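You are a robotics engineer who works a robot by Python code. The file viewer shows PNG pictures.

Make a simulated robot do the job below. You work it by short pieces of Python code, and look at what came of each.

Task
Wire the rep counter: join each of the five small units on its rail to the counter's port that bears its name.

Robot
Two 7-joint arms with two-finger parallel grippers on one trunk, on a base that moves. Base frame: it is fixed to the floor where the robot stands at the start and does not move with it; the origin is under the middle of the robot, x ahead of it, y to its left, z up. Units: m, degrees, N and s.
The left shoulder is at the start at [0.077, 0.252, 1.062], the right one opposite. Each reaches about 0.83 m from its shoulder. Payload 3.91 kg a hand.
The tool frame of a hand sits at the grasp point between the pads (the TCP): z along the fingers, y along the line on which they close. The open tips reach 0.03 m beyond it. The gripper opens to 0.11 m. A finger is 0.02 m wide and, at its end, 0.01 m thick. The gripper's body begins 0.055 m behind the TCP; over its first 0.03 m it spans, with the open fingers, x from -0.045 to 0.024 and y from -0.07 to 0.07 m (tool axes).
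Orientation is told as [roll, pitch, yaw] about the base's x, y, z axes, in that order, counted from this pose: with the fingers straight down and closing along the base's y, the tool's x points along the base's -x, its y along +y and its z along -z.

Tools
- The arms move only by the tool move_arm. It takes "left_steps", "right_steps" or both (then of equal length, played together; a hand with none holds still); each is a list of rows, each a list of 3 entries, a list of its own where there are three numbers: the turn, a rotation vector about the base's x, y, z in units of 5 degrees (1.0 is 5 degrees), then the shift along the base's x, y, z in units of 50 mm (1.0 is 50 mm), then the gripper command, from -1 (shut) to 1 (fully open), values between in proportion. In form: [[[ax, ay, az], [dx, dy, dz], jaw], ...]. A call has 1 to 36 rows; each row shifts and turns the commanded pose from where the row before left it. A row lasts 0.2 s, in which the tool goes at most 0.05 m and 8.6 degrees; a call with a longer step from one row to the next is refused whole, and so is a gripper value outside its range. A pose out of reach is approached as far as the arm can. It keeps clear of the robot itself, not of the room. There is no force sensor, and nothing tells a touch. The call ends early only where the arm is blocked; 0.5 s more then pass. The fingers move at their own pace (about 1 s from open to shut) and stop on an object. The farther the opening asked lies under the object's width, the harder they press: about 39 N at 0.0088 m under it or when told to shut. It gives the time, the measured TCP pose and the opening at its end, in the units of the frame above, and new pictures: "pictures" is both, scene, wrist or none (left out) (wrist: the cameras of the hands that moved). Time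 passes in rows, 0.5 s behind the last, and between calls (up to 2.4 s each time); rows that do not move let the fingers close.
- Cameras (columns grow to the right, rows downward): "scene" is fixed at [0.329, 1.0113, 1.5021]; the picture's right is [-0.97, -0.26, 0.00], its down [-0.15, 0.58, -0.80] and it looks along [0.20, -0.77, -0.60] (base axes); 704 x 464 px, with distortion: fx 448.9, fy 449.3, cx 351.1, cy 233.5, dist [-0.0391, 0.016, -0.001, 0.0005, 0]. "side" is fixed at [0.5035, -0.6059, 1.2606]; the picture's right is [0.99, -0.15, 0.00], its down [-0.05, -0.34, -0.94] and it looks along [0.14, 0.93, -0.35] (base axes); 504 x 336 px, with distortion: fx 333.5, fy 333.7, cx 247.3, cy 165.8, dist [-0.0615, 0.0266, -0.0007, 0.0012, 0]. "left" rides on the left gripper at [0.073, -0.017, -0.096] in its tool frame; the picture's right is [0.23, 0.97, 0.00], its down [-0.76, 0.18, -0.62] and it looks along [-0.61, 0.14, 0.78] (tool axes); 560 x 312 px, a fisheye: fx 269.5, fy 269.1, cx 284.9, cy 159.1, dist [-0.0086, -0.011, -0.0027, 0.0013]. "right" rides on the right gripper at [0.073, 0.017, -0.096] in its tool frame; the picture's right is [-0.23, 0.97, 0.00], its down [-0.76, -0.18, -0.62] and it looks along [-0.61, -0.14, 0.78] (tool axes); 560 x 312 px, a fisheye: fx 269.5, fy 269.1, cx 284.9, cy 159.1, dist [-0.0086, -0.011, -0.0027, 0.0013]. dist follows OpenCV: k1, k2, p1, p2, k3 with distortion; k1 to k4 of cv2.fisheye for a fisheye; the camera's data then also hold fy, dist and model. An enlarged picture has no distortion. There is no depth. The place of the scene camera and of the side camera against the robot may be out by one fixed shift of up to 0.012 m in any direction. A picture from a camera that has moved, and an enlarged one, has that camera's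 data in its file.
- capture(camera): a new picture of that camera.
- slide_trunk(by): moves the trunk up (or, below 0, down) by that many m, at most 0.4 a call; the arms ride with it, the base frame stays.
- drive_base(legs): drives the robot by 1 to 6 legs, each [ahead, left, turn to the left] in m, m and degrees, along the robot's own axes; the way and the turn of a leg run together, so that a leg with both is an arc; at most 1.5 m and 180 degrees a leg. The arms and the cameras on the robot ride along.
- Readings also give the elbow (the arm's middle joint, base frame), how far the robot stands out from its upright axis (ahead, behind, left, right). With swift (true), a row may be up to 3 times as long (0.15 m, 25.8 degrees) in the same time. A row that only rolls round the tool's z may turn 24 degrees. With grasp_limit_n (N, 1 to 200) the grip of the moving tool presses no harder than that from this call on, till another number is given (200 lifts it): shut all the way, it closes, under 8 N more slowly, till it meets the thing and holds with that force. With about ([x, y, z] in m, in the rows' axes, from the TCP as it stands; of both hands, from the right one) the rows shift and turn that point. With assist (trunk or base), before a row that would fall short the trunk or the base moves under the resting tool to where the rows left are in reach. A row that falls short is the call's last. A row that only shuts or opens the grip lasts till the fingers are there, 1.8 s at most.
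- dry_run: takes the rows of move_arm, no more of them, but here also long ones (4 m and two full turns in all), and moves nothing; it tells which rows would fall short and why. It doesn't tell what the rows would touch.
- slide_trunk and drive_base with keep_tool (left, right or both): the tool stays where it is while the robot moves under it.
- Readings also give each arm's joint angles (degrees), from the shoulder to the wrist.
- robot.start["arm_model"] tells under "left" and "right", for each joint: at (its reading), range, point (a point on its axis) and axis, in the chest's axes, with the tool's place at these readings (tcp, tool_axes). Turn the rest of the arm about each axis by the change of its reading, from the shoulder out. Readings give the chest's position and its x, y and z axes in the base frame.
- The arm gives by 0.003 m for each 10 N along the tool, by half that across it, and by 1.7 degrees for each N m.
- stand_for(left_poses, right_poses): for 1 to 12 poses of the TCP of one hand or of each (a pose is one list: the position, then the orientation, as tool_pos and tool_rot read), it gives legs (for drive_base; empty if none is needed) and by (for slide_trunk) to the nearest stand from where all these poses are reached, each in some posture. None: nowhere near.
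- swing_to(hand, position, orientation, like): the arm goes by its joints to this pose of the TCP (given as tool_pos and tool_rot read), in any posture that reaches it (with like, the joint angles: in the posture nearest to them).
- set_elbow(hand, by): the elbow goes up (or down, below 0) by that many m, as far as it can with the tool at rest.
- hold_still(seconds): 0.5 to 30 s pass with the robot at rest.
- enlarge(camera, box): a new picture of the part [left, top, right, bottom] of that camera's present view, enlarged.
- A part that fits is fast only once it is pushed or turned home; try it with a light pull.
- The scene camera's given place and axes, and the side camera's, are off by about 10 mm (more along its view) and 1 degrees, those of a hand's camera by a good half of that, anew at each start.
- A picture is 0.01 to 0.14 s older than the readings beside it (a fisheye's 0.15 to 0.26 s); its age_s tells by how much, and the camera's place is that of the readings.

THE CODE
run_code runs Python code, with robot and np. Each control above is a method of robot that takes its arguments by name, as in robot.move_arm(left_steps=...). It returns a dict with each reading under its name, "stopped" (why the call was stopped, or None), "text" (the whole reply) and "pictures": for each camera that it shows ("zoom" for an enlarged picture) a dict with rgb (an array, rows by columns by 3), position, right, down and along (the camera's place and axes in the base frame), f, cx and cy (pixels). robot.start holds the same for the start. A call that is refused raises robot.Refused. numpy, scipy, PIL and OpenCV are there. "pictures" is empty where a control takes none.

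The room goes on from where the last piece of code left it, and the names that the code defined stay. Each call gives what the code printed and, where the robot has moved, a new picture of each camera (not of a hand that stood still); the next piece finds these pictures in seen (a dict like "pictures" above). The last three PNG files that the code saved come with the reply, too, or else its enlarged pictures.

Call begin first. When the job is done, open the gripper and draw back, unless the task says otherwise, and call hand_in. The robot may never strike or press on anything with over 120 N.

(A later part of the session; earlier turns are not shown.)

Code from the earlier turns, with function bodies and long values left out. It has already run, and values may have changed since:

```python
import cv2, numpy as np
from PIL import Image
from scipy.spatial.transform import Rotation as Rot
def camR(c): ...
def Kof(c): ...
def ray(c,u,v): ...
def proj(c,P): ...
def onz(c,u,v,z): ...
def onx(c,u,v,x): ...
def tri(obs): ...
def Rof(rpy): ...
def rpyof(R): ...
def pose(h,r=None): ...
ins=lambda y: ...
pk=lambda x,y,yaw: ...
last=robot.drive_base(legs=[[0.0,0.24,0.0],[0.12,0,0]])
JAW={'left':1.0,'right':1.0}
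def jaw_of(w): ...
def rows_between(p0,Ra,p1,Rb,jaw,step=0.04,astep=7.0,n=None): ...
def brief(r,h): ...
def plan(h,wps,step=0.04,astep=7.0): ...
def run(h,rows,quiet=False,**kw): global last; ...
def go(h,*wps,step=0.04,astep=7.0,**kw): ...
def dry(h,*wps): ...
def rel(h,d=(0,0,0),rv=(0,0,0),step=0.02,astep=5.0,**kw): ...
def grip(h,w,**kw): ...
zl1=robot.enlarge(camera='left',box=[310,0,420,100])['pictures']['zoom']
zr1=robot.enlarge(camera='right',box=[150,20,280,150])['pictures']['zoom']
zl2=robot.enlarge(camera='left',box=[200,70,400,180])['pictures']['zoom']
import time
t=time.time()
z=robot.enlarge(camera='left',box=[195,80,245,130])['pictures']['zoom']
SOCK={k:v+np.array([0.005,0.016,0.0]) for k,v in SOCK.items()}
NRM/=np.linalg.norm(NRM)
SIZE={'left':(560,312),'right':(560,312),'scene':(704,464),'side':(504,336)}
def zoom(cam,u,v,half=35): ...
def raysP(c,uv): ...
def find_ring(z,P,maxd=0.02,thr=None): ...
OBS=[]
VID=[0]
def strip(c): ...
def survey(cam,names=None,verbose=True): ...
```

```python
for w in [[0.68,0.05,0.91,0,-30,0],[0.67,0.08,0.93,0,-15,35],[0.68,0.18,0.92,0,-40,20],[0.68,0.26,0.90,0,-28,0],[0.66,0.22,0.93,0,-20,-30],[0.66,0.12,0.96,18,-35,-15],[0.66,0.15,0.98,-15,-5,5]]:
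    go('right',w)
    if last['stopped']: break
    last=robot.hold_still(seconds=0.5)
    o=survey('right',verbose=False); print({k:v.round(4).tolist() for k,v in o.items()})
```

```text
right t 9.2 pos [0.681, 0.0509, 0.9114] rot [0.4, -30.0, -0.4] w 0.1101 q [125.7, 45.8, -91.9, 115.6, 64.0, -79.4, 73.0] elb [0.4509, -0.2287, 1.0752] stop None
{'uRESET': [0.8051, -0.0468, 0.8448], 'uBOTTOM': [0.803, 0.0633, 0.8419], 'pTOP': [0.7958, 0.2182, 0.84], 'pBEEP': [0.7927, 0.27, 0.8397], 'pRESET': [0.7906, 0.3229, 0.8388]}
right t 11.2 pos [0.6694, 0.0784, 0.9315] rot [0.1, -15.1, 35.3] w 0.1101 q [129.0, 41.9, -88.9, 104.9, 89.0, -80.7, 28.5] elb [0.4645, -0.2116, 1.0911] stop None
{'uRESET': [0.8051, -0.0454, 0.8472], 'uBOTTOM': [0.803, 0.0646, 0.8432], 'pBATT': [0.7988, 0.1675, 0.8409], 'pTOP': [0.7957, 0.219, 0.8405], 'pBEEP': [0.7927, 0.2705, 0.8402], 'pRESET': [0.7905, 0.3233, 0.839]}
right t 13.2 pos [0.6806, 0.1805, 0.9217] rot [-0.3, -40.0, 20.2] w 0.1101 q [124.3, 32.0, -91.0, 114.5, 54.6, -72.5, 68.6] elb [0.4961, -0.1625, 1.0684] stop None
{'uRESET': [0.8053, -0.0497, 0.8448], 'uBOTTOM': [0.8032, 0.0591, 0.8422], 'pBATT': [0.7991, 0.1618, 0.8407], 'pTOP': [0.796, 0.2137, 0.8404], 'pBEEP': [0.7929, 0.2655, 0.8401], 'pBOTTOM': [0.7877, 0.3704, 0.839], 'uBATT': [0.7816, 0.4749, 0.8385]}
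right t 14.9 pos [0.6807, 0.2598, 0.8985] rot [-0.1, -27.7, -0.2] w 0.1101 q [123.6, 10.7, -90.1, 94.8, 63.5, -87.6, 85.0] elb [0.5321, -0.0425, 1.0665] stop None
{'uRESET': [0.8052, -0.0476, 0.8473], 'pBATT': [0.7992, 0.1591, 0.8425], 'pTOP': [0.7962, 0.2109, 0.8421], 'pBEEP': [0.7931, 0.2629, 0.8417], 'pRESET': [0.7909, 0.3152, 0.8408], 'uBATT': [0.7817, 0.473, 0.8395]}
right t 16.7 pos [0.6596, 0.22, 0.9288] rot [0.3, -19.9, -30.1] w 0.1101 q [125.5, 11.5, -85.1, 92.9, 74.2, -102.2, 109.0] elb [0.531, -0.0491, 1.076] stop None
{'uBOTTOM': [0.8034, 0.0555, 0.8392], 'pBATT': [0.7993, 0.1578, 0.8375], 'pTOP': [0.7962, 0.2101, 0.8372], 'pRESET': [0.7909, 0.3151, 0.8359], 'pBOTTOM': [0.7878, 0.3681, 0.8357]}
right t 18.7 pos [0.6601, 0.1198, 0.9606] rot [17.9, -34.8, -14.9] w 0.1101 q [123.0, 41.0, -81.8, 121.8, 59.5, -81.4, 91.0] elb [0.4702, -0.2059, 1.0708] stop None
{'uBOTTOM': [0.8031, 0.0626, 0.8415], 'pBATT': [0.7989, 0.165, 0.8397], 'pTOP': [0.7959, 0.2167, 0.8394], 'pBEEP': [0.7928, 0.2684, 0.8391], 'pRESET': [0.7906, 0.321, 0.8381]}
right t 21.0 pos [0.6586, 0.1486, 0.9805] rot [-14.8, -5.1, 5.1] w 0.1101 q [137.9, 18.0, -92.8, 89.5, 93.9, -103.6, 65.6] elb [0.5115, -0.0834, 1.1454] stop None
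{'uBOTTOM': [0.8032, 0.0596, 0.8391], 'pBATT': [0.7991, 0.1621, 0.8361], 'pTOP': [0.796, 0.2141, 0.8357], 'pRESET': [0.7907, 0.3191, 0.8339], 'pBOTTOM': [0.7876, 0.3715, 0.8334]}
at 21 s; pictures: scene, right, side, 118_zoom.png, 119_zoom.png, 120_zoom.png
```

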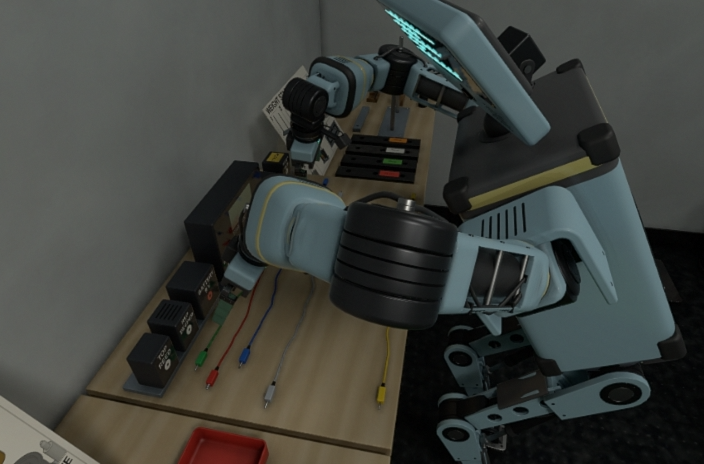

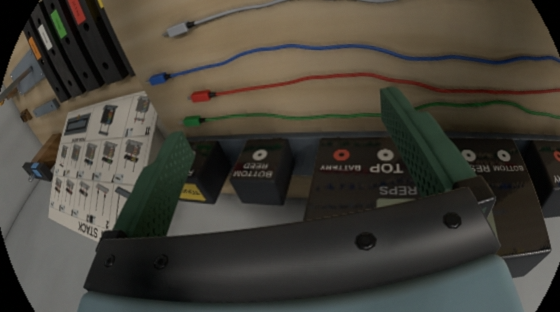

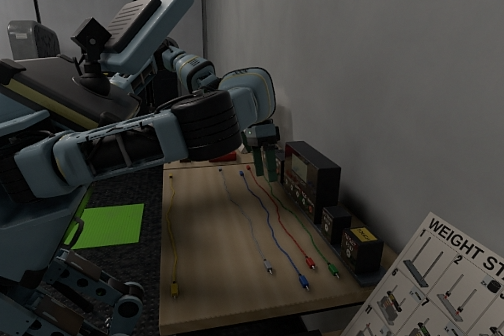

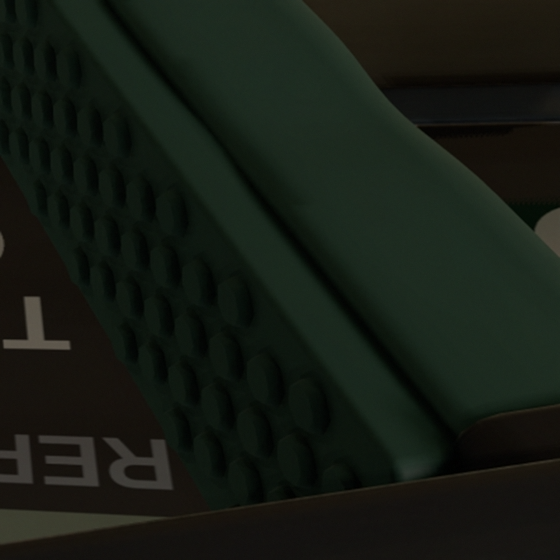

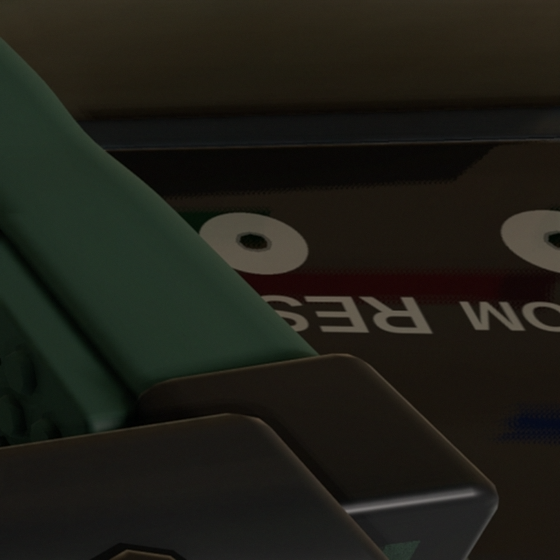

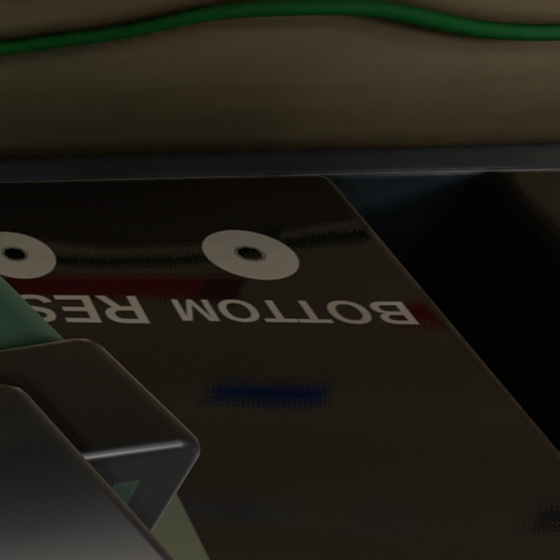

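```python
go('right',[0.60,-0.05,1.0,0,-28,0])
for w in [[0.67,0.52,0.91,0,-30,0],[0.66,0.48,0.93,0,-15,-35],[0.67,0.38,0.92,0,-40,-20],[0.68,0.28,0.90,0,-28,0],[0.66,0.34,0.93,0,-20,30],[0.65,0.44,0.96,-18,-35,15],[0.65,0.42,0.98,15,-5,-5]]:
    go('left',w)
    if last['stopped']: break
    last=robot.hold_still(seconds=0.5)
    o=survey('left',verbose=False); print({k:v.round(4).tolist() for k,v in o.items()})
robot.capture(camera='left');
```

```text
right t 23.1 pos [0.5993, -0.0482, 0.9979] rot [-0.1, -28.1, 0.2] w 0.1101 q [142.1, 66.9, -91.3, 128.8, 81.8, -85.2, 62.2] elb [0.3487, -0.3051, 1.115] stop None
left t 24.0 pos [0.6688, 0.5205, 0.9094] rot [-0.2, -29.8, 0.1] w 0.1099 q [-13.1, 133.7, 35.5, 118.7, 76.5, -46.9, 72.6] elb [0.3874, 0.7219, 1.2131] stop None
{'pTOP': [0.7954, 0.225, 0.8519], 'pBEEP': [0.7925, 0.2733, 0.8517], 'pRESET': [0.7907, 0.3206, 0.8509], 'pBOTTOM': [0.7877, 0.3694, 0.8506], 'uBATT': [0.782, 0.4669, 0.8497], 'uBEEP': [0.7795, 0.5561, 0.8475]}
left t 26.2 pos [0.6607, 0.48, 0.9289] rot [-0.2, -15.3, -35.1] w 0.1099 q [-17.3, 136.3, 45.0, 107.7, 109.9, -54.4, 14.7] elb [0.4037, 0.7072, 1.2086] stop None
{'pBEEP': [0.7929, 0.2663, 0.8473], 'pRESET': [0.791, 0.3137, 0.846], 'pBOTTOM': [0.7881, 0.3627, 0.8455], 'uBATT': [0.7823, 0.4608, 0.8442], 'uBEEP': [0.7798, 0.5506, 0.841], 'uTOP': [0.7767, 0.6329, 0.8387]}
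left t 28.3 pos [0.6706, 0.3776, 0.9222] rot [0.4, -39.9, -20.3] w 0.1099 q [-28.6, 140.7, 57.2, 121.2, 60.8, -49.6, 75.6] elb [0.4458, 0.6841, 1.1791] stop None
{'uBOTTOM': [0.8024, 0.0751, 0.8541], 'pBATT': [0.7988, 0.1685, 0.8526], 'pBEEP': [0.7929, 0.2656, 0.8519], 'pRESET': [0.791, 0.3139, 0.8509], 'pBOTTOM': [0.788, 0.3632, 0.8506], 'uBATT': [0.7822, 0.4618, 0.8496], 'uBEEP': [0.7796, 0.5532, 0.8475]}
left t 30.0 pos [0.6752, 0.3338, 0.9096] rot [-0.5, -34.0, -10.3] w 0.1099 q [-55.9, 146.6, 88.8, 113.9, 58.9, -77.8, 73.6] elb [0.4904, 0.6523, 1.0687] stop None
{'uBOTTOM': [0.8023, 0.0779, 0.8535], 'pBATT': [0.7987, 0.1707, 0.8517], 'pBEEP': [0.7929, 0.2669, 0.8507], 'pRESET': [0.7909, 0.3154, 0.8496], 'pBOTTOM': [0.788, 0.3648, 0.8492], 'uBATT': [0.7821, 0.4641, 0.8481], 'uBEEP': [0.7794, 0.5577, 0.8457], 'uTOP': [0.7762, 0.643, 0.844]}
left t 31.2 pos [0.6759, 0.3341, 0.9104] rot [-0.8, -33.6, -8.8] w 0.1099 q [-57.0, 146.7, 90.1, 113.7, 58.8, -79.3, 74.3] elb [0.4923, 0.6525, 1.066] stop None
{'uBOTTOM': [0.8025, 0.0747, 0.8522], 'pBATT': [0.7988, 0.1689, 0.8507], 'pBEEP': [0.7929, 0.2661, 0.85], 'pRESET': [0.791, 0.3148, 0.8493], 'pBOTTOM': [0.788, 0.364, 0.8489], 'uBATT': [0.7822, 0.4626, 0.8482], 'uBEEP': [0.7796, 0.5548, 0.8463], 'uTOP': [0.7764, 0.6381, 0.8449]}
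left t 32.8 pos [0.65, 0.4387, 0.9626] rot [-18.4, -35.3, 15.1] w 0.1099 q [-43.9, 124.5, 84.1, 126.7, 65.3, -68.9, 86.4] elb [0.4039, 0.7483, 1.1051] stop None
{'pTOP': [0.7955, 0.224, 0.8535], 'pBEEP': [0.7926, 0.2724, 0.8531], 'pRESET': [0.7907, 0.3207, 0.852], 'pBOTTOM': [0.7877, 0.3698, 0.8515], 'uBATT': [0.7819, 0.468, 0.8505], 'uTOP': [0.7762, 0.6412, 0.8461]}
left t 35.1 pos [0.6498, 0.4239, 0.977] rot [14.3, -6.3, -4.6] w 0.1099 q [-44.5, 146.8, 89.9, 101.0, 89.9, -104.6, 62.2] elb [0.4849, 0.6542, 1.1261] stop None
{'pBATT': [0.7985, 0.1742, 0.8501], 'pTOP': [0.7956, 0.2223, 0.8495], 'pBEEP': [0.7927, 0.2705, 0.849], 'pBOTTOM': [0.7878, 0.3679, 0.8469], 'uBATT': [0.782, 0.4663, 0.8457], 'uBEEP': [0.7794, 0.558, 0.8419], 'uTOP': [0.7762, 0.6412, 0.8389]}
at 36 s; pictures: scene, right, left, side, 200_zoom.png, 201_zoom.png, 202_zoom.png
```

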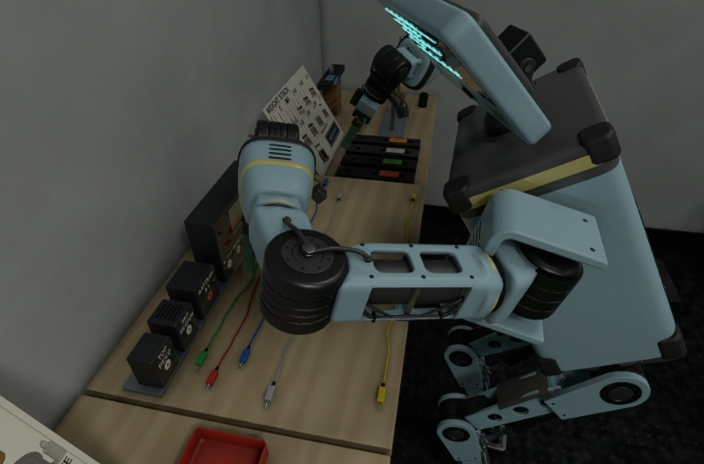

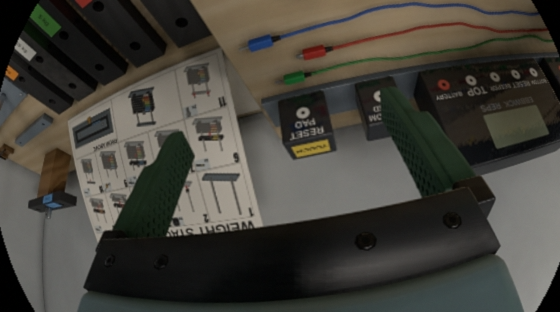

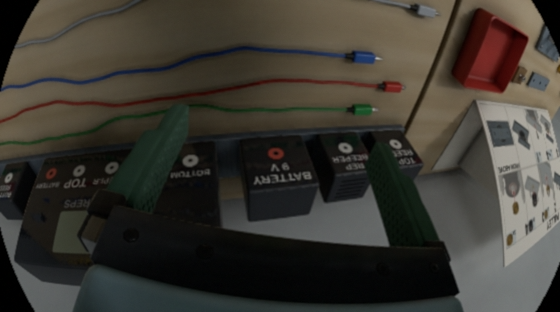

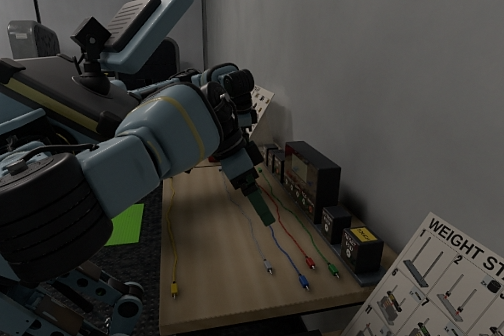

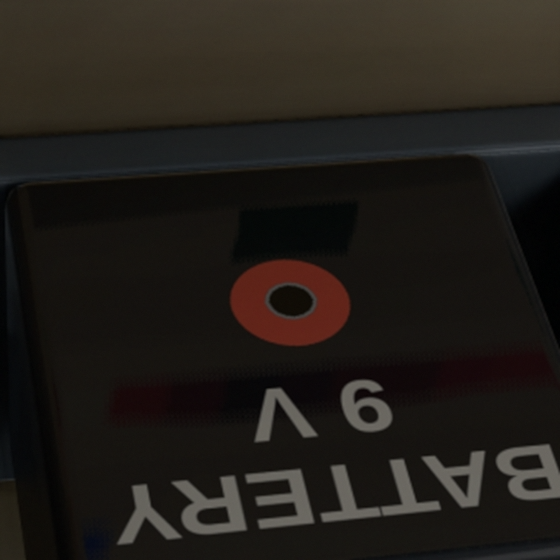

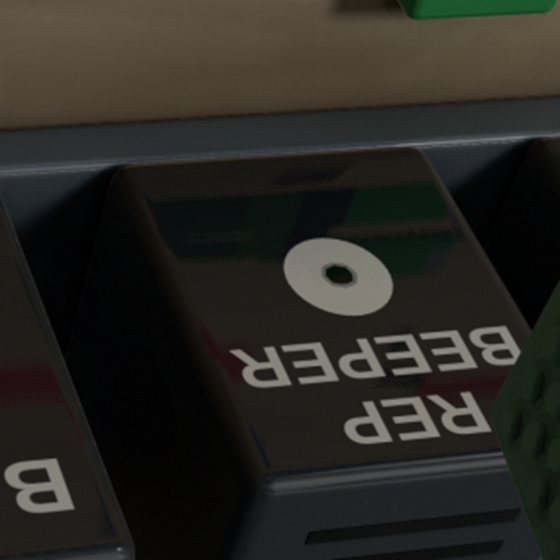

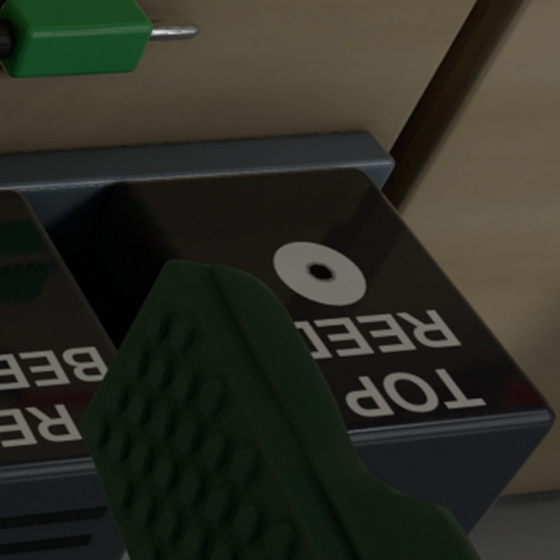

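```python
from scipy.optimize import least_squares
NAMES=list(SOCK)
def bundle(OBS,sp=0.0008,sr=0.15):
    obs=[o for o in OBS if o[0] in('left','right')]
    vids=sorted({o[1] for o in obs});vi={v:i for i,v in enumerate(vids)}
    def unpack(x): return x[:30].reshape(10,3),{'left':x[30:36],'right':x[36:42]},x[42],x[43:].reshape(-1,6)
    def f(x):
        S,M,r0,V=unpack(x);res=[]
        for cam,v,k,c,d,rd in obs:
            Rc=camR(c).T;n=V[vi[v]];m=M[cam]
            piv=c['position']+Rc@np.array([0,0.0,0.115])
            Rn=Rot.from_rotvec(n[3:]).as_matrix()
            p=piv+Rn@(c['position']+Rc@m[:3]-piv)+n[:3];Rt=Rn@Rc@Rot.from_rotvec(m[3:]).as_matrix()
            q=Rt.T@(S[NAMES.index(k)]-p);dist=np.linalg.norm(q)
            res+=list((q/dist-d)/0.0005);res.append((r0/dist/rd-1)/0.01)
        res+=list((V[:,:3]/sp).ravel())+list((V[:,3:]/np.radians(sr)).ravel())
        for m in M.values(): res+=list(m[:3]/0.006)+list(m[3:]/0.012)
        return np.array(res)
    x0=np.r_[np.array([SOCK[k] for k in NAMES]).ravel(),np.zeros(12),0.009,np.zeros(6*len(vids))]
    s=least_squares(f,x0,loss='soft_l1',x_scale=0.001)
    S,M,r0,V=unpack(s.x)
    cov=np.linalg.inv(s.jac.T@s.jac);sd=np.sqrt(np.diag(cov))
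    rr=s.fun[:4*len(obs)].reshape(-1,4)
    print('rms',np.sqrt((rr**2).mean(0)),'r0',r0)
    for k,p in zip(NAMES,S): print(k,p)
    print(M);print('sd',sd[:3],sd[30:42]);print('view noise',V.std(0))
    return {k:p for k,p in zip(NAMES,S)},M,r0,V
SB,MOUNT,RING,V=bundle(OBS)
print(V)
```

```text
rms [0.1918 0.2383 0.1361 2.0213] r0 0.008810480973948192
uRESET [ 0.8044 -0.0433  0.8458]
uBOTTOM [0.7976 0.0659 0.846 ]
pBATT [0.7916 0.1654 0.8461]
pTOP [0.7885 0.2153 0.8461]
pBEEP [0.7856 0.2652 0.8462]
pRESET [0.7824 0.3152 0.8462]
pBOTTOM [0.7793 0.3654 0.8463]
uBATT [0.7726 0.465  0.8467]
uBEEP [0.7666 0.5545 0.847 ]
uTOP [0.7611 0.6335 0.8475]
{'left': array([ 0.0021, -0.0045, -0.011 ,  0.0034, -0.0045,  0.0074]), 'right': array([ 0.001 , -0.0001,  0.0007, -0.0025,  0.0051,  0.0067])}
sd [0.0014 0.0012 0.0015] [0.0012 0.0014 0.0011 0.0037 0.0027 0.0026 0.0011 0.0013 0.0011 0.003  0.0026 0.0027]
view noise [0.001  0.0006 0.0005 0.0006 0.0007 0.002 ]
[[-0.0039  0.0012 -0.0001  0.0007  0.0011  0.0012]
 [ 0.0003  0.0002 -0.0007 -0.0012  0.0004  0.    ]
 [-0.0001  0.0002  0.0001  0.0005 -0.0001  0.0007]
 [-0.0002 -0.0007 -0.0003 -0.0002  0.0006  0.0015]
 [ 0.0006  0.0011  0.0009 -0.0001 -0.0014  0.0004]
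 [-0.     -0.     -0.0004  0.0004  0.0004 -0.0021]
 [ 0.0001  0.0005  0.0006  0.0008 -0.0009 -0.0001]
 [-0.0003 -0.0007 -0.0005 -0.0002  0.0011 -0.0013]
 [ 0.     -0.0001  0.0007  0.0007 -0.0008  0.0005]
 [ 0.0005  0.0001 -0.0004 -0.      0.0001  0.0003]
 [ 0.0004 -0.0009  0.0003 -0.0012 -0.0008 -0.0008]
 [-0.0003 -0.0002  0.0001 -0.      0.0002  0.0002]
 [-0.0001  0.0002  0.0001 -0.0002 -0.     -0.0067]
 [-0.0004  0.      0.0005  0.0001 -0.0002  0.0028]
 [ 0.0002 -0.0007 -0.0005 -0.0006  0.0004 -0.0004]
 [ 0.0002  0.0001 -0.0002  0.0003 -0.     -0.0007]]
at 36 s; pictures: none, as the robot has not moved
```

```python
OBS2=[o for o in OBS if o[1] not in (1,)]
SB,MOUNT,RING,V=bundle(OBS2,sp=0.0006,sr=0.12)
def corr(c,cam):
    if cam not in MOUNT: return c
    m=MOUNT[cam];Rc=camR(c).T;Rt=Rc@Rot.from_rotvec(m[3:]).as_matrix()
    d=dict(c);d['position']=np.array(c['position'])+Rc@m[:3];d['right'],d['down'],d['along']=Rt[:,0],Rt[:,1],Rt[:,2];return d
def mark(z,pts,col=(255,0,255),img=None,r=3):
    im=np.ascontiguousarray(z['rgb']).copy() if img is None else img
    for P in pts:
        u,v=proj(z,P); cv2.circle(im,(int(round(u*16)),int(round(v*16))),r*16,col,1,cv2.LINE_AA,4)
    return im
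def bright(im,g=0.6): return (255*(im/255.)**g).astype(np.uint8)
last=robot.hold_still(seconds=0.5)
ims=[]
for h in('left','right'):
    p,R=pose(h);row=[]
    c=robot.capture(camera=h)['pictures'][h]
    for s in(-1,1):
        pts=[p+R@np.array([x,s*0.055,zz]) for x in(-0.01,0.01) for zz in (0.03,0.02,0.01,0)]
        u,v=proj(c,np.mean(pts,0));z=zoom(h,u,v,45)
        z['rgb']=bright(z['rgb'])
        im=mark(z,pts,(255,0,0));im=mark(corr(z,h),pts,(255,255,0),im);row.append(im)
    ims.append(np.hstack(row))
Image.fromarray(np.vstack(ims)).save('f.png')
```

```text
rms [0.2009 0.2348 0.1352 1.7809] r0 0.00882922615959109
uRESET [ 0.8048 -0.0437  0.8456]
uBOTTOM [0.7977 0.0658 0.8458]
pBATT [0.7916 0.1654 0.8459]
pTOP [0.7885 0.2153 0.846 ]
pBEEP [0.7854 0.2653 0.846 ]
pRESET [0.7822 0.3153 0.8461]
pBOTTOM [0.779  0.3655 0.8462]
uBATT [0.7722 0.4652 0.8465]
uBEEP [0.7662 0.5548 0.8469]
uTOP [0.7606 0.6339 0.8473]
{'left': array([ 0.0018, -0.0047, -0.0114,  0.0031, -0.0035,  0.007 ]), 'right': array([ 0.0008, -0.0002,  0.0005, -0.0023,  0.0056,  0.0062])}
sd [0.0012 0.001  0.0012] [0.0009 0.0011 0.0009 0.0032 0.0023 0.0022 0.0009 0.0011 0.0009 0.0026 0.0022 0.0023]
view noise [0.0003 0.0005 0.0004 0.0006 0.0007 0.002 ]
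at 36 s; pictures: scene, side, f.png
```

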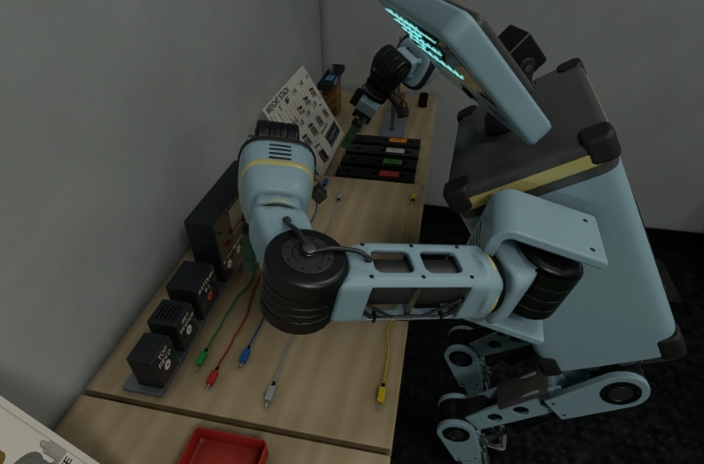

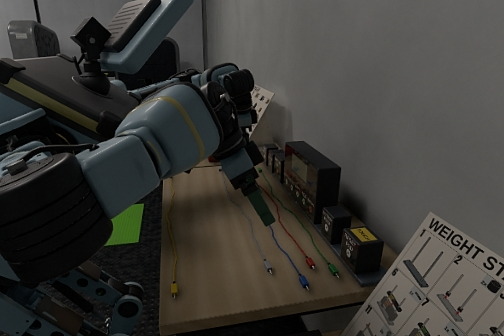

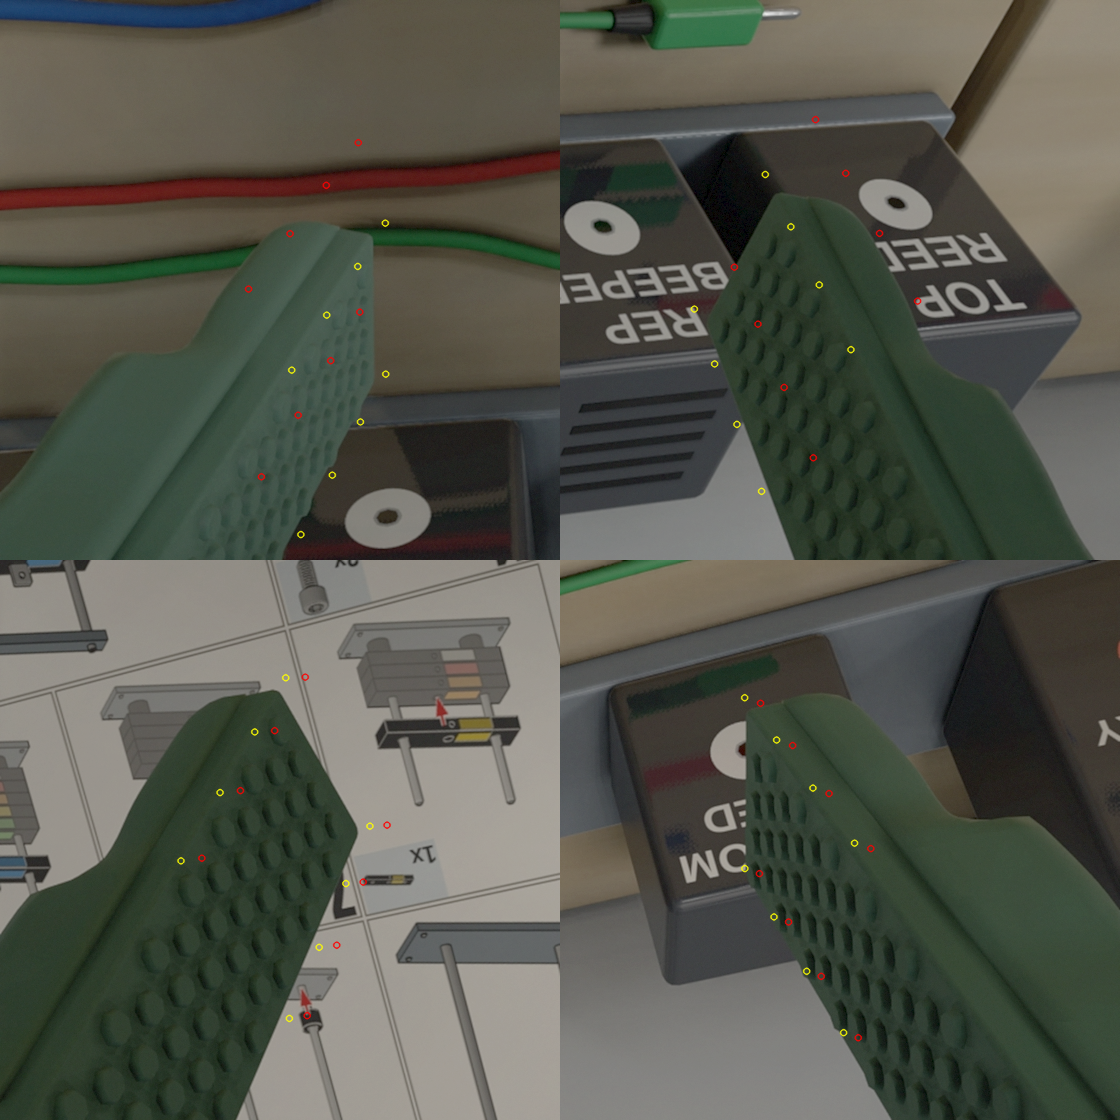

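```python
SOCK={k:v.copy() for k,v in SB.items()}
YAW=3.6; FW=np.array([np.cos(np.radians(YAW)),np.sin(np.radians(YAW)),0]); LAT=np.array([-FW[1],FW[0],0]); UP=np.array([0,0,1.]); NRM=-FW
def run(h,rows,quiet=False,**kw):
    global last
    for i in range(0,len(rows),36):
        last=robot.move_arm(**{h+'_steps':rows[i:i+36]},**kw)
        extra=[l for l in last['text'].split('\n') if not l.startswith(('time','left_','right_','trunk travel','robot x','stands out','chest ','left joints allow','right joints allow'))]
        if extra: print('NOTE',extra)
        last['short']=bool(extra) or bool(last['stopped'])
        if last['short']: break
    if not quiet: brief(last,h)
    return last
go('left',[0.55,0.58,1.10,0,-28,0])
try:
    last=robot.swing_to(hand='left',position=[0.55,0.58,1.11],orientation=[0,-28,0],like=[150,65,-90,125,85,-90,60]);print(last['text'])
except Exception as e: print(e)
```

```text
left t 37.7 pos [0.5508, 0.5793, 1.0989] rot [0.0, -28.0, 0.1] w 0.1099 q [-22.3, 107.0, 93.8, 125.2, 98.0, -97.6, 52.8] elb [0.2999, 0.8017, 1.1302] stop None
time: 44.7
left_tool_pos: [0.55, 0.5793, 1.1101]
left_tool_rot: [-0.1, -28.0, 0.0]
left_width: 0.1099
left_joint angles: [152.5, 72.3, -78.7, 123.9, 98.2, -100.5, 52.3]
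left_elbow: [0.306, 0.8029, 1.1261]
right_tool_pos: [0.5997, -0.0478, 0.9984]
right_tool_rot: [-0.2, -28.0, 0.2]
right_width: 0.1101
right_joint angles: [142.7, 66.7, -91.2, 128.5, 82.3, -85.6, 62.2]
right_elbow: [0.3476, -0.3057, 1.1118]
trunk travel left (down, up): [-0.319, 0.195]
robot x, y, heading: [0.1197, 0.2428, 0.2]
stands out: [0.502, 0.312, 0.63, 0.611]
chest position: [0.1812, 0.241, 1.0687]
chest axes: [[0.8431, 0.0024, -0.5378], [-0.0028, 1.0, 0.0001], [0.5378, 0.0015, 0.8431]]
at 45 s; pictures: scene, left, side
```

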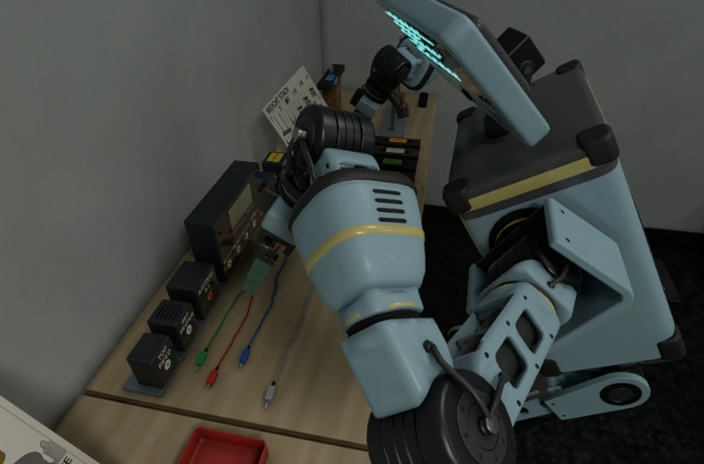

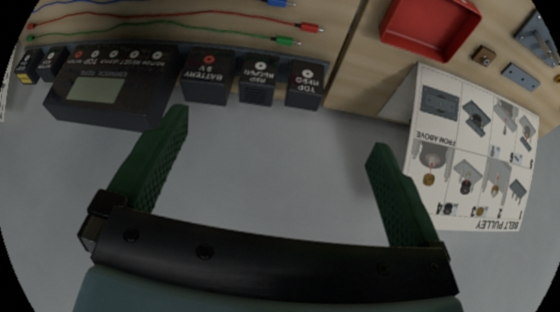

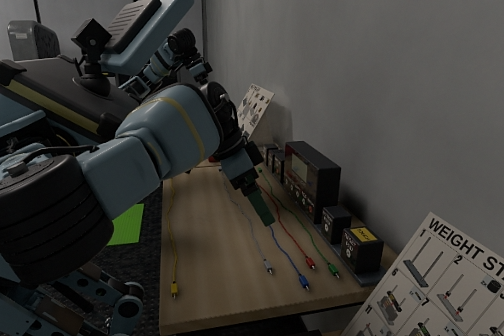

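```python
def cmask(rgb,col):
    im=cv2.GaussianBlur(rgb,(0,0),1.0).astype(np.float32)+2;r,g,b=im[...,0],im[...,1],im[...,2]
    if col=='green': m=(g>1.45*r)&(g>1.35*b)&(g>22)
    elif col=='red': m=(r>1.9*g)&(r>28)
    elif col=='blue': m=(b>1.35*r)&(b>1.25*g)&(b>25)
    elif col=='yellow': m=(g>2.2*b)&(r>2.4*b)&(r>30)
    elif col=='grey': m=(b>0.9*r)&(b<1.3*r)&(b>30)&(abs(g-b)<0.2*b)
    return cv2.morphologyEx(m.astype(np.uint8),cv2.MORPH_OPEN,np.ones((3,3),np.uint8))
def blob(z,col,P,k=0):
    m=cmask(z['rgb'],col)
    if k: m=cv2.morphologyEx(m,cv2.MORPH_OPEN,cv2.getStructuringElement(cv2.MORPH_ELLIPSE,(k,k)))
    n,lab,st,ce=cv2.connectedComponentsWithStats(m)
    dist=np.linalg.norm(P-z['position']);exp=(z['f']/dist)**2*0.014*0.02
    uv=proj(z,P);best=None
    dt=cv2.distanceTransform(m,cv2.DIST_L2,3)
    for i in range(1,n):
        if st[i,4]<0.4*exp or dt[lab==i].max()<0.004*z['f']/dist: continue
        d=np.linalg.norm(ce[i]-uv)
        if best is None or d<best[0]: best=(d,i)
    if best is None: return None
    cs,_=cv2.findContours((lab==best[1]).astype(np.uint8),cv2.RETR_EXTERNAL,cv2.CHAIN_APPROX_NONE)
    return cs[0][:,0,:].astype(float)
def tangents(z,ct,n=36):
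    out=[]
    for a in np.arange(n)*2*np.pi/n:
        e=np.array([np.cos(a),np.sin(a)]);s=(ct@e).max()+0.5
        N=np.array([e[0]*z['f'],e[1]*z['f'],e@[z['cx'],z['cy']]-s]);N=camR(z).T@N;N/=np.linalg.norm(N)
        out.append((N,N@z['position']))
    return out
def support(N,c,E,dims): # dims: half L, half W, half H, rounding
    return N@c+np.abs(N@E)@(np.array(dims[:3])-dims[3])+dims[3]
def Eof(yaw,pitch=0,roll=0): return Rot.from_euler('xyz',[roll,pitch,yaw],degrees=True).as_matrix()
PL={('green',1):[0.742,0.587,0.807,90],('red',1):[0.70,0.62,0.807,90],('blue',1):[0.665,0.56,0.807,90],('grey',1):[0.575,0.62,0.807,90],('yellow',1):[0.405,0.58,0.807,90],
 ('green',-1):[0.775,-0.048,0.807,-90],('red',-1):[0.735,-0.018,0.807,-90],('blue',-1):[0.70,-0.075,0.807,-90],('grey',-1):[0.64,-0.015,0.807,-90],('yellow',-1):[0.44,-0.055,0.807,-90]}
PV={k:[] for k in PL}
def lookplug(h,key,half=40,store=True):
    c=corr(robot.capture(camera=h)['pictures'][h],h);P=np.array(PL[key][:3]);u,v=proj(c,P)
    if not(20<u<540 and 15<v<200): print(key,'out',u,v);return None
    z=corr(zoom(h,u,v,half),h);ct=blob(z,key[0],P)
    if ct is None: print(key,'none');return z
    z['ct']=ct
    if store: PV[key].append(z)
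    return z
def sheet(zs,name='s.png',w=3,s=373):
    ims=[]
    for z in zs:
        if z is None: continue
        im=bright(z['rgb']).copy() if isinstance(z,dict) else z
        if isinstance(z,dict) and 'ct' in z: cv2.polylines(im,[z['ct'].astype(np.int32)],True,(255,0,255),1)
        ims.append(cv2.resize(im,(s,int(s*im.shape[0]/im.shape[1])),interpolation=cv2.INTER_AREA))
    hh=max(i.shape[0] for i in ims);ims=[np.pad(i,((0,hh-i.shape[0]),(0,0),(0,0))) for i in ims]
    w=min(w,len(ims))
    while len(ims)%w: ims.append(np.zeros_like(ims[0]))
    Image.fromarray(np.vstack([np.hstack(ims[i:i+w]) for i in range(0,len(ims),w)])).save(name)
zs=[]
for w in [[0.66,0.58,0.93,0,-10,0],[0.66,0.56,0.92,0,-15,45]]:
    go('left',w);last=robot.hold_still(seconds=0.5)
    zs+=[lookplug('left',(c,1)) for c in('green','red','blue')]
for w in [[0.68,-0.03,0.93,0,-10,0],[0.68,-0.01,0.92,0,-15,-45]]:
    go('right',w);last=robot.hold_still(seconds=0.5)
    zs+=[lookplug('right',(c,-1)) for c in('green','red','blue')]
sheet(zs,w=4,s=300)
```

```text
left t 46.4 pos [0.6603, 0.5813, 0.9286] rot [0.2, -9.7, -0.2] w 0.1099 q [132.2, 60.5, -92.7, 103.6, 89.3, -87.4, 42.7] elb [0.3832, 0.7685, 1.0882] stop None
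left t 48.6 pos [0.6606, 0.5597, 0.9197] rot [-0.1, -15.2, 45.3] w 0.1099 q [130.8, 54.5, -93.4, 106.4, 80.7, -93.6, 96.2] elb [0.4141, 0.7453, 1.092] stop None
right t 50.2 pos [0.6807, -0.0312, 0.9298] rot [0.3, -10.2, 0.0] w 0.1101 q [132.7, 50.6, -94.7, 101.2, 89.4, -85.5, 50.8] elb [0.4282, -0.2493, 1.1015] stop None
right t 52.5 pos [0.6786, -0.0097, 0.9213] rot [-0.1, -15.2, -45.0] w 0.1101 q [133.7, 43.6, -98.2, 102.0, 83.4, -91.5, 102.8] elb [0.4547, -0.2201, 1.1095] stop None
at 53 s; pictures: scene, right, left, side, s.png
```

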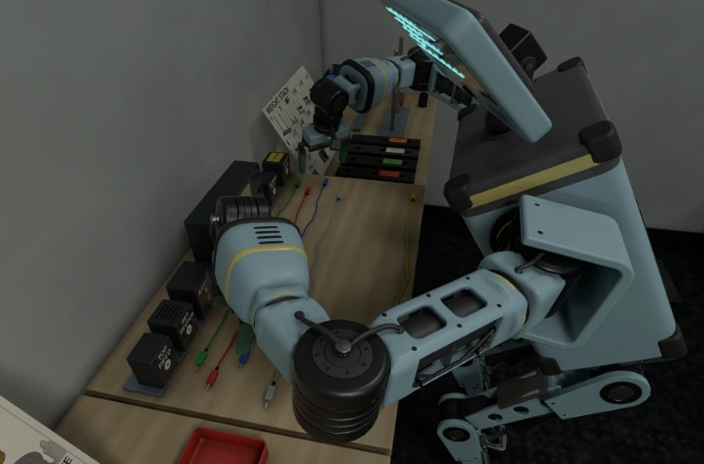

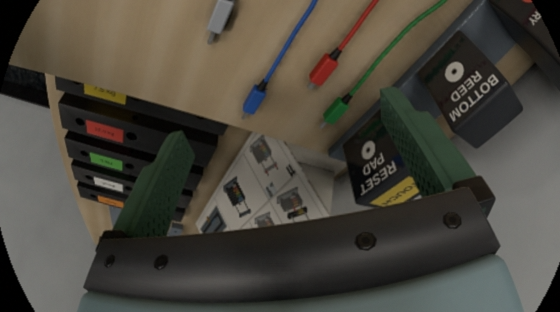

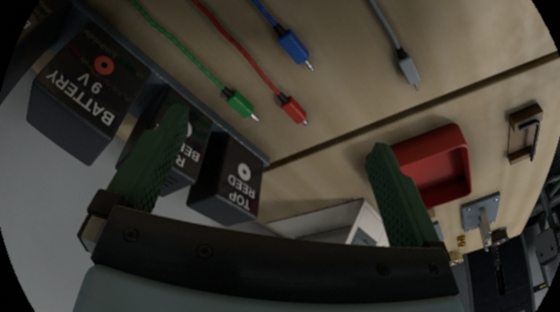

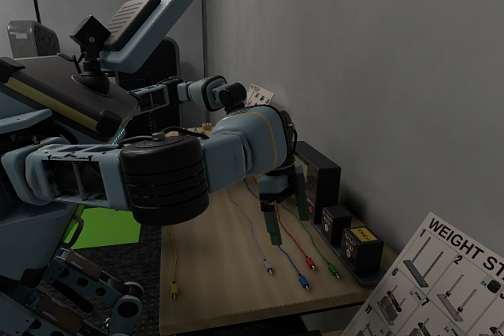

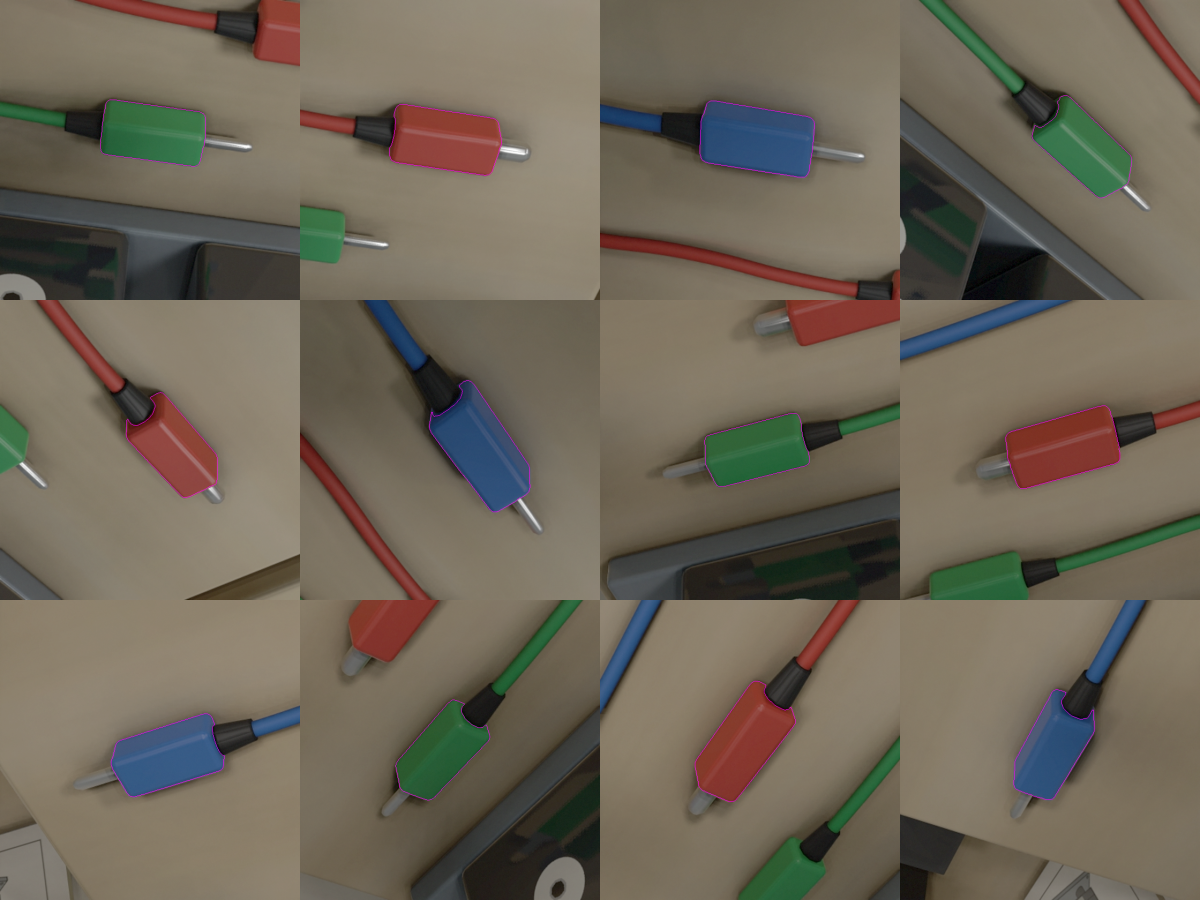

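```python
keys=[k for k in PV if PV[k]]
TG={k:[tangents(z,z['ct']) for z in PV[k]] for k in keys}
def f(x):
    dims=x[:4];res=[];j=4+4*len(keys)
    for i,k in enumerate(keys):
        c=x[4+4*i:7+4*i];E=Eof(x[7+4*i]*1000)
        for t in TG[k]:
            off=x[j:j+3];j+=3
            res+=[(support(N,c+off,E,dims)-d)/0.0001 for N,d in t]+list(off/0.0007)
    return np.array(res)
x0=np.r_[0.014,0.007,0.007,0.002,np.array([[*PL[k][:3],PL[k][3]/1000] for k in keys]).ravel(),np.zeros(3*12)]
s=least_squares(f,x0,loss='soft_l1',x_scale=0.001)
print('dims',s.x[:4]*1000,np.std(s.fun))
DIMS=s.x[:4].copy()
for i,k in enumerate(keys):
    PL[k]=[*s.x[4+4*i:7+4*i],s.x[7+4*i]*1000];print(k,np.array(PL[k]))
# pin tips from sheet pixels
def sp(u,v): return (u%300)*560/300,(v%300)*560/300
for k,a,b in [(('green',1),(251,147),(1149,209)),(('red',1),(530,153),(219,500)),(('blue',1),(864,157),(541,532)),(('green',-1),(662,473),(384,814)),(('red',-1),(977,470),(695,810))]:
    P,e=tri([(PV[k][0],*sp(*a)),(PV[k][1],*sp(*b))]);print(k,P,e,Eof(PL[k][3]).T@(P-PL[k][:3]))
# unit top front corners, on the face plane
def onface(c,u,v,P):
    o,d=ray(c,u,v);return o+d*((P-o)@NRM)/(d@NRM)
z=corr(zl2,'left')
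for n,uv,k in [('batt top',(140,370),'uBATT'),('beep top',(347,376),'uBEEP'),('beep top2',(197,352),'uBEEP'),('top top',(410,383),'uTOP'),('beep bot',(352,225),'uBEEP')]: print(n,onface(z,*uv,SOCK[k]))
c=corr(seen['right'],'right');print(onface(c,455,141,SOCK['uBOTTOM']),onface(c,505,86,SOCK['uBOTTOM']),onface(c,367,197,SOCK['uRESET']))
```

```text
dims [13.6281  5.7833  5.882   1.8609] 1.8593050353448777
('green', 1) [ 0.7304  0.5853  0.8113 93.7628]
('red', 1) [ 0.691   0.617   0.8112 93.5828]
('blue', 1) [ 0.6556  0.5589  0.8119 93.8928]
('green', -1) [  0.7711  -0.0448   0.8096 -86.5919]
('red', -1) [  0.7302  -0.0131   0.8101 -86.5076]
('blue', -1) [  0.6969  -0.0714   0.8089 -86.3558]
('green', 1) [0.7286 0.6122 0.8115] [0.0002, 0.0002] [0.027  0.     0.0002]
('red', 1) [0.6898 0.64   0.8111] [0.0001, 0.0001] [ 0.0231 -0.0003 -0.0001]
('blue', 1) [0.654  0.586  0.8114] [0.0003, 0.0003] [ 0.0272 -0.0003 -0.0005]
('green', -1) [ 0.7753 -0.0737  0.8065] [0.0002, 0.0002] [ 0.0291  0.0025 -0.0031]
('red', -1) [ 0.7341 -0.0366  0.8064] [0.0001, 0.0001] [ 0.0237  0.0025 -0.0037]
batt top [0.7698 0.5039 0.899 ]
beep top [0.7646 0.5799 0.8895]
beep top2 [0.7682 0.5232 0.8888]
top top [0.7625 0.604  0.8888]
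beep bot [0.7646 0.5799 0.8201]
[0.7997 0.0351 0.8936] [0.7962 0.0907 0.8864] [ 0.8059 -0.0611  0.8867]
at 53 s; pictures: none, as the robot has not moved
```

```python
go('left',[0.55,0.62,1.05,0,-25,0])
JAW['right']=jaw_of(0.028)
go('right',[0.62,0.0,0.93,0,0,-86.4])
last=robot.hold_still(seconds=0.5)
p,R=pose('right')
c=robot.capture(camera='side')['pictures']['side'];u,v=proj(c,p+[0,0,0.04])
zA=zoom('side',u,v,55)
c=robot.capture(camera='scene')['pictures']['scene'];u,v=proj(c,p+[0,0,0.04])
zB=zoom('scene',u,v,50)
def grid(z,p,R,ax):
    im=bright(z['rgb']).copy()
    for a in np.arange(-0.07,0.0701,0.01):
        for b in np.arange(-0.12,0.031,0.01):
            v=np.zeros(3);v[ax]=a;v[2]=b
            im=mark(z,[p+R@v],(255,255,0) if abs(a)<1e-6 or abs(b)<1e-6 else (255,0,255),im,1)
    return im
Image.fromarray(grid(zA,p,R,1)).save('a.png');Image.fromarray(grid(zB,p,R,1)).save('b.png')
```

```text
left t 54.9 pos [0.5504, 0.6207, 1.0495] rot [0.0, -25.3, 0.1] w 0.1099 q [141.9, 81.5, -78.9, 127.1, 92.8, -94.8, 45.5] elb [0.2695, 0.8182, 1.0935] stop None
right t 56.7 pos [0.6208, -0.0004, 0.9301] rot [-0.3, 0.0, -86.6] w 0.0285 q [132.5, 49.6, -93.3, 107.5, 98.0, -92.4, 144.7] elb [0.4321, -0.246, 1.1028] stop None
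at 57 s; pictures: scene, right, left, side, a.png, b.png
```

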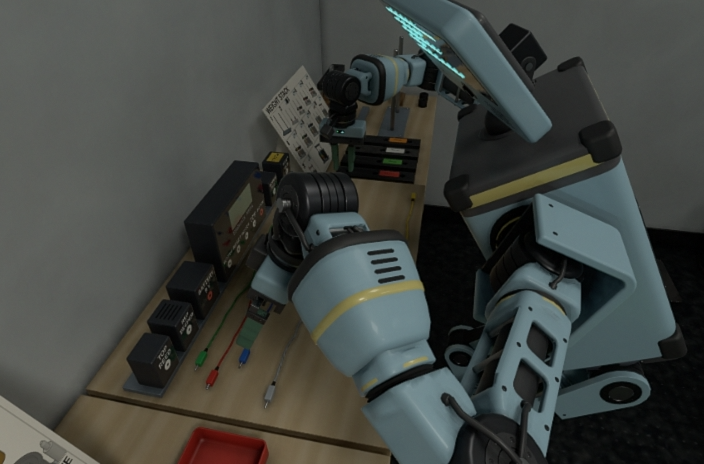

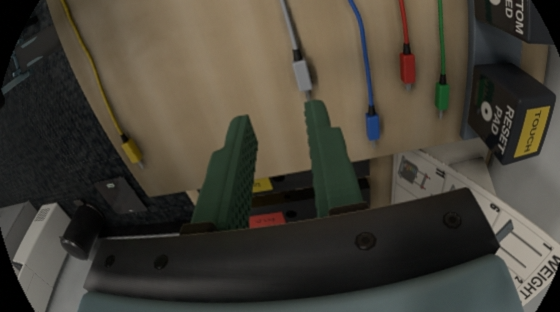

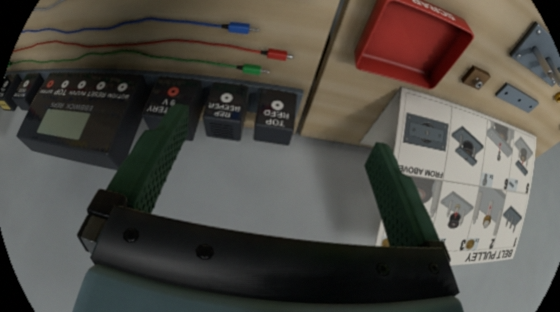

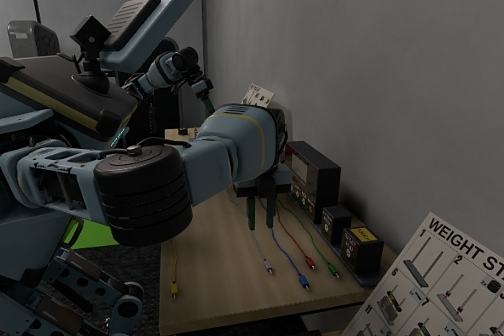

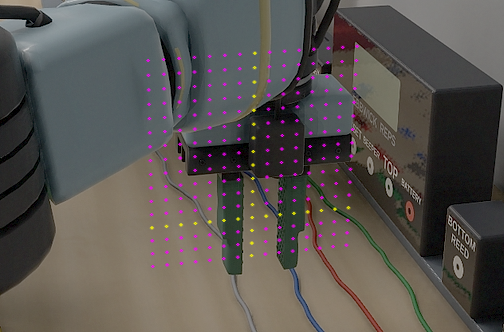

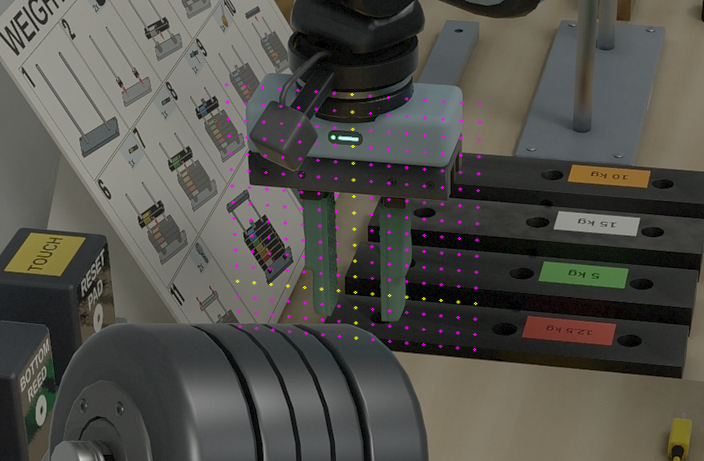

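```python
TIP={'right':0.029,'left':0.0275}; ZP={'right':0.8095,'left':0.8114}
DIMS=np.array([0.0137,0.0059,0.0059,0.0019])
def fitplug(zs,x0,zprior=None,sz=0.0007,free_tilt=False):
    T=[tangents(z,z['ct']) for z in zs]
    def f(x):
        E=Eof(x[3]*1000,x[4]*1000,x[5]*1000);res=[]
        for i,t in enumerate(T):
            off=x[6+3*i:9+3*i]
            res+=[(support(N,x[:3]+off,E,DIMS)-d)/0.00015 for N,d in t]+list(off/0.0005)
        if zprior is not None: res.append((x[2]-zprior)/sz)
        res+=list(x[4:6]*1000/(5 if free_tilt else 0.05))
        return np.array(res)
    s=least_squares(f,np.r_[x0[:3],x0[3]/1000,0,0,np.zeros(3*len(zs))],loss='soft_l1',x_scale=0.001)
    return np.r_[s.x[:3],s.x[3:6]*1000],np.std(s.fun)
def grasp_R(yaw,p,lean=0):
    return Eof(yaw)@Rot.from_euler('x',lean,degrees=True).as_matrix()@Rof([0,-p,0])
def grasp_pose(h,pl,p=25,up=0,a=0.0005,lean=0,clear=0.0008):
    R=grasp_R(pl[3],p,lean);f=Eof(pl[3])[:,0]
    T=np.array(pl[:3])+a*f+UP*(clear+0.0095*np.sin(np.radians(p))+0.017*abs(np.sin(np.radians(lean)))-0.0059+up)
    return [*(T-TIP[h]*R[:,2]),*rpyof(R)]
def settle(t=0.5):
    global last
    last=robot.hold_still(seconds=t)
key=('blue',-1);h='right'
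go(h,grasp_pose(h,PL[key],up=0.04));settle()
z=lookplug(h,key,half=35)
print(fitplug([z],PL[key]),fitplug([z],PL[key],ZP[h],0.0002),fitplug(PV[key],PL[key]))
sheet([z],s=560)
```

```text
right t 58.4 pos [0.6947, -0.0589, 0.8737] rot [0.2, -24.9, -86.4] w 0.0285 q [131.9, 38.5, -106.6, 90.9, 80.6, -97.8, 137.6] elb [0.4753, -0.1934, 1.1006] stop None
(array([  0.6968,  -0.0724,   0.8066, -86.3659,   0.0002,   0.0012]), np.float64(0.3542954895063715)) (array([  0.6969,  -0.0722,   0.8094, -86.3682,   0.0035,   0.0012]), np.float64(0.9051685031147289)) (array([  0.6974,  -0.0722,   0.8068, -86.3256,   0.0008,   0.0016]), np.float64(0.997483487291969))
at 59 s; pictures: scene, right, side, s.png
```

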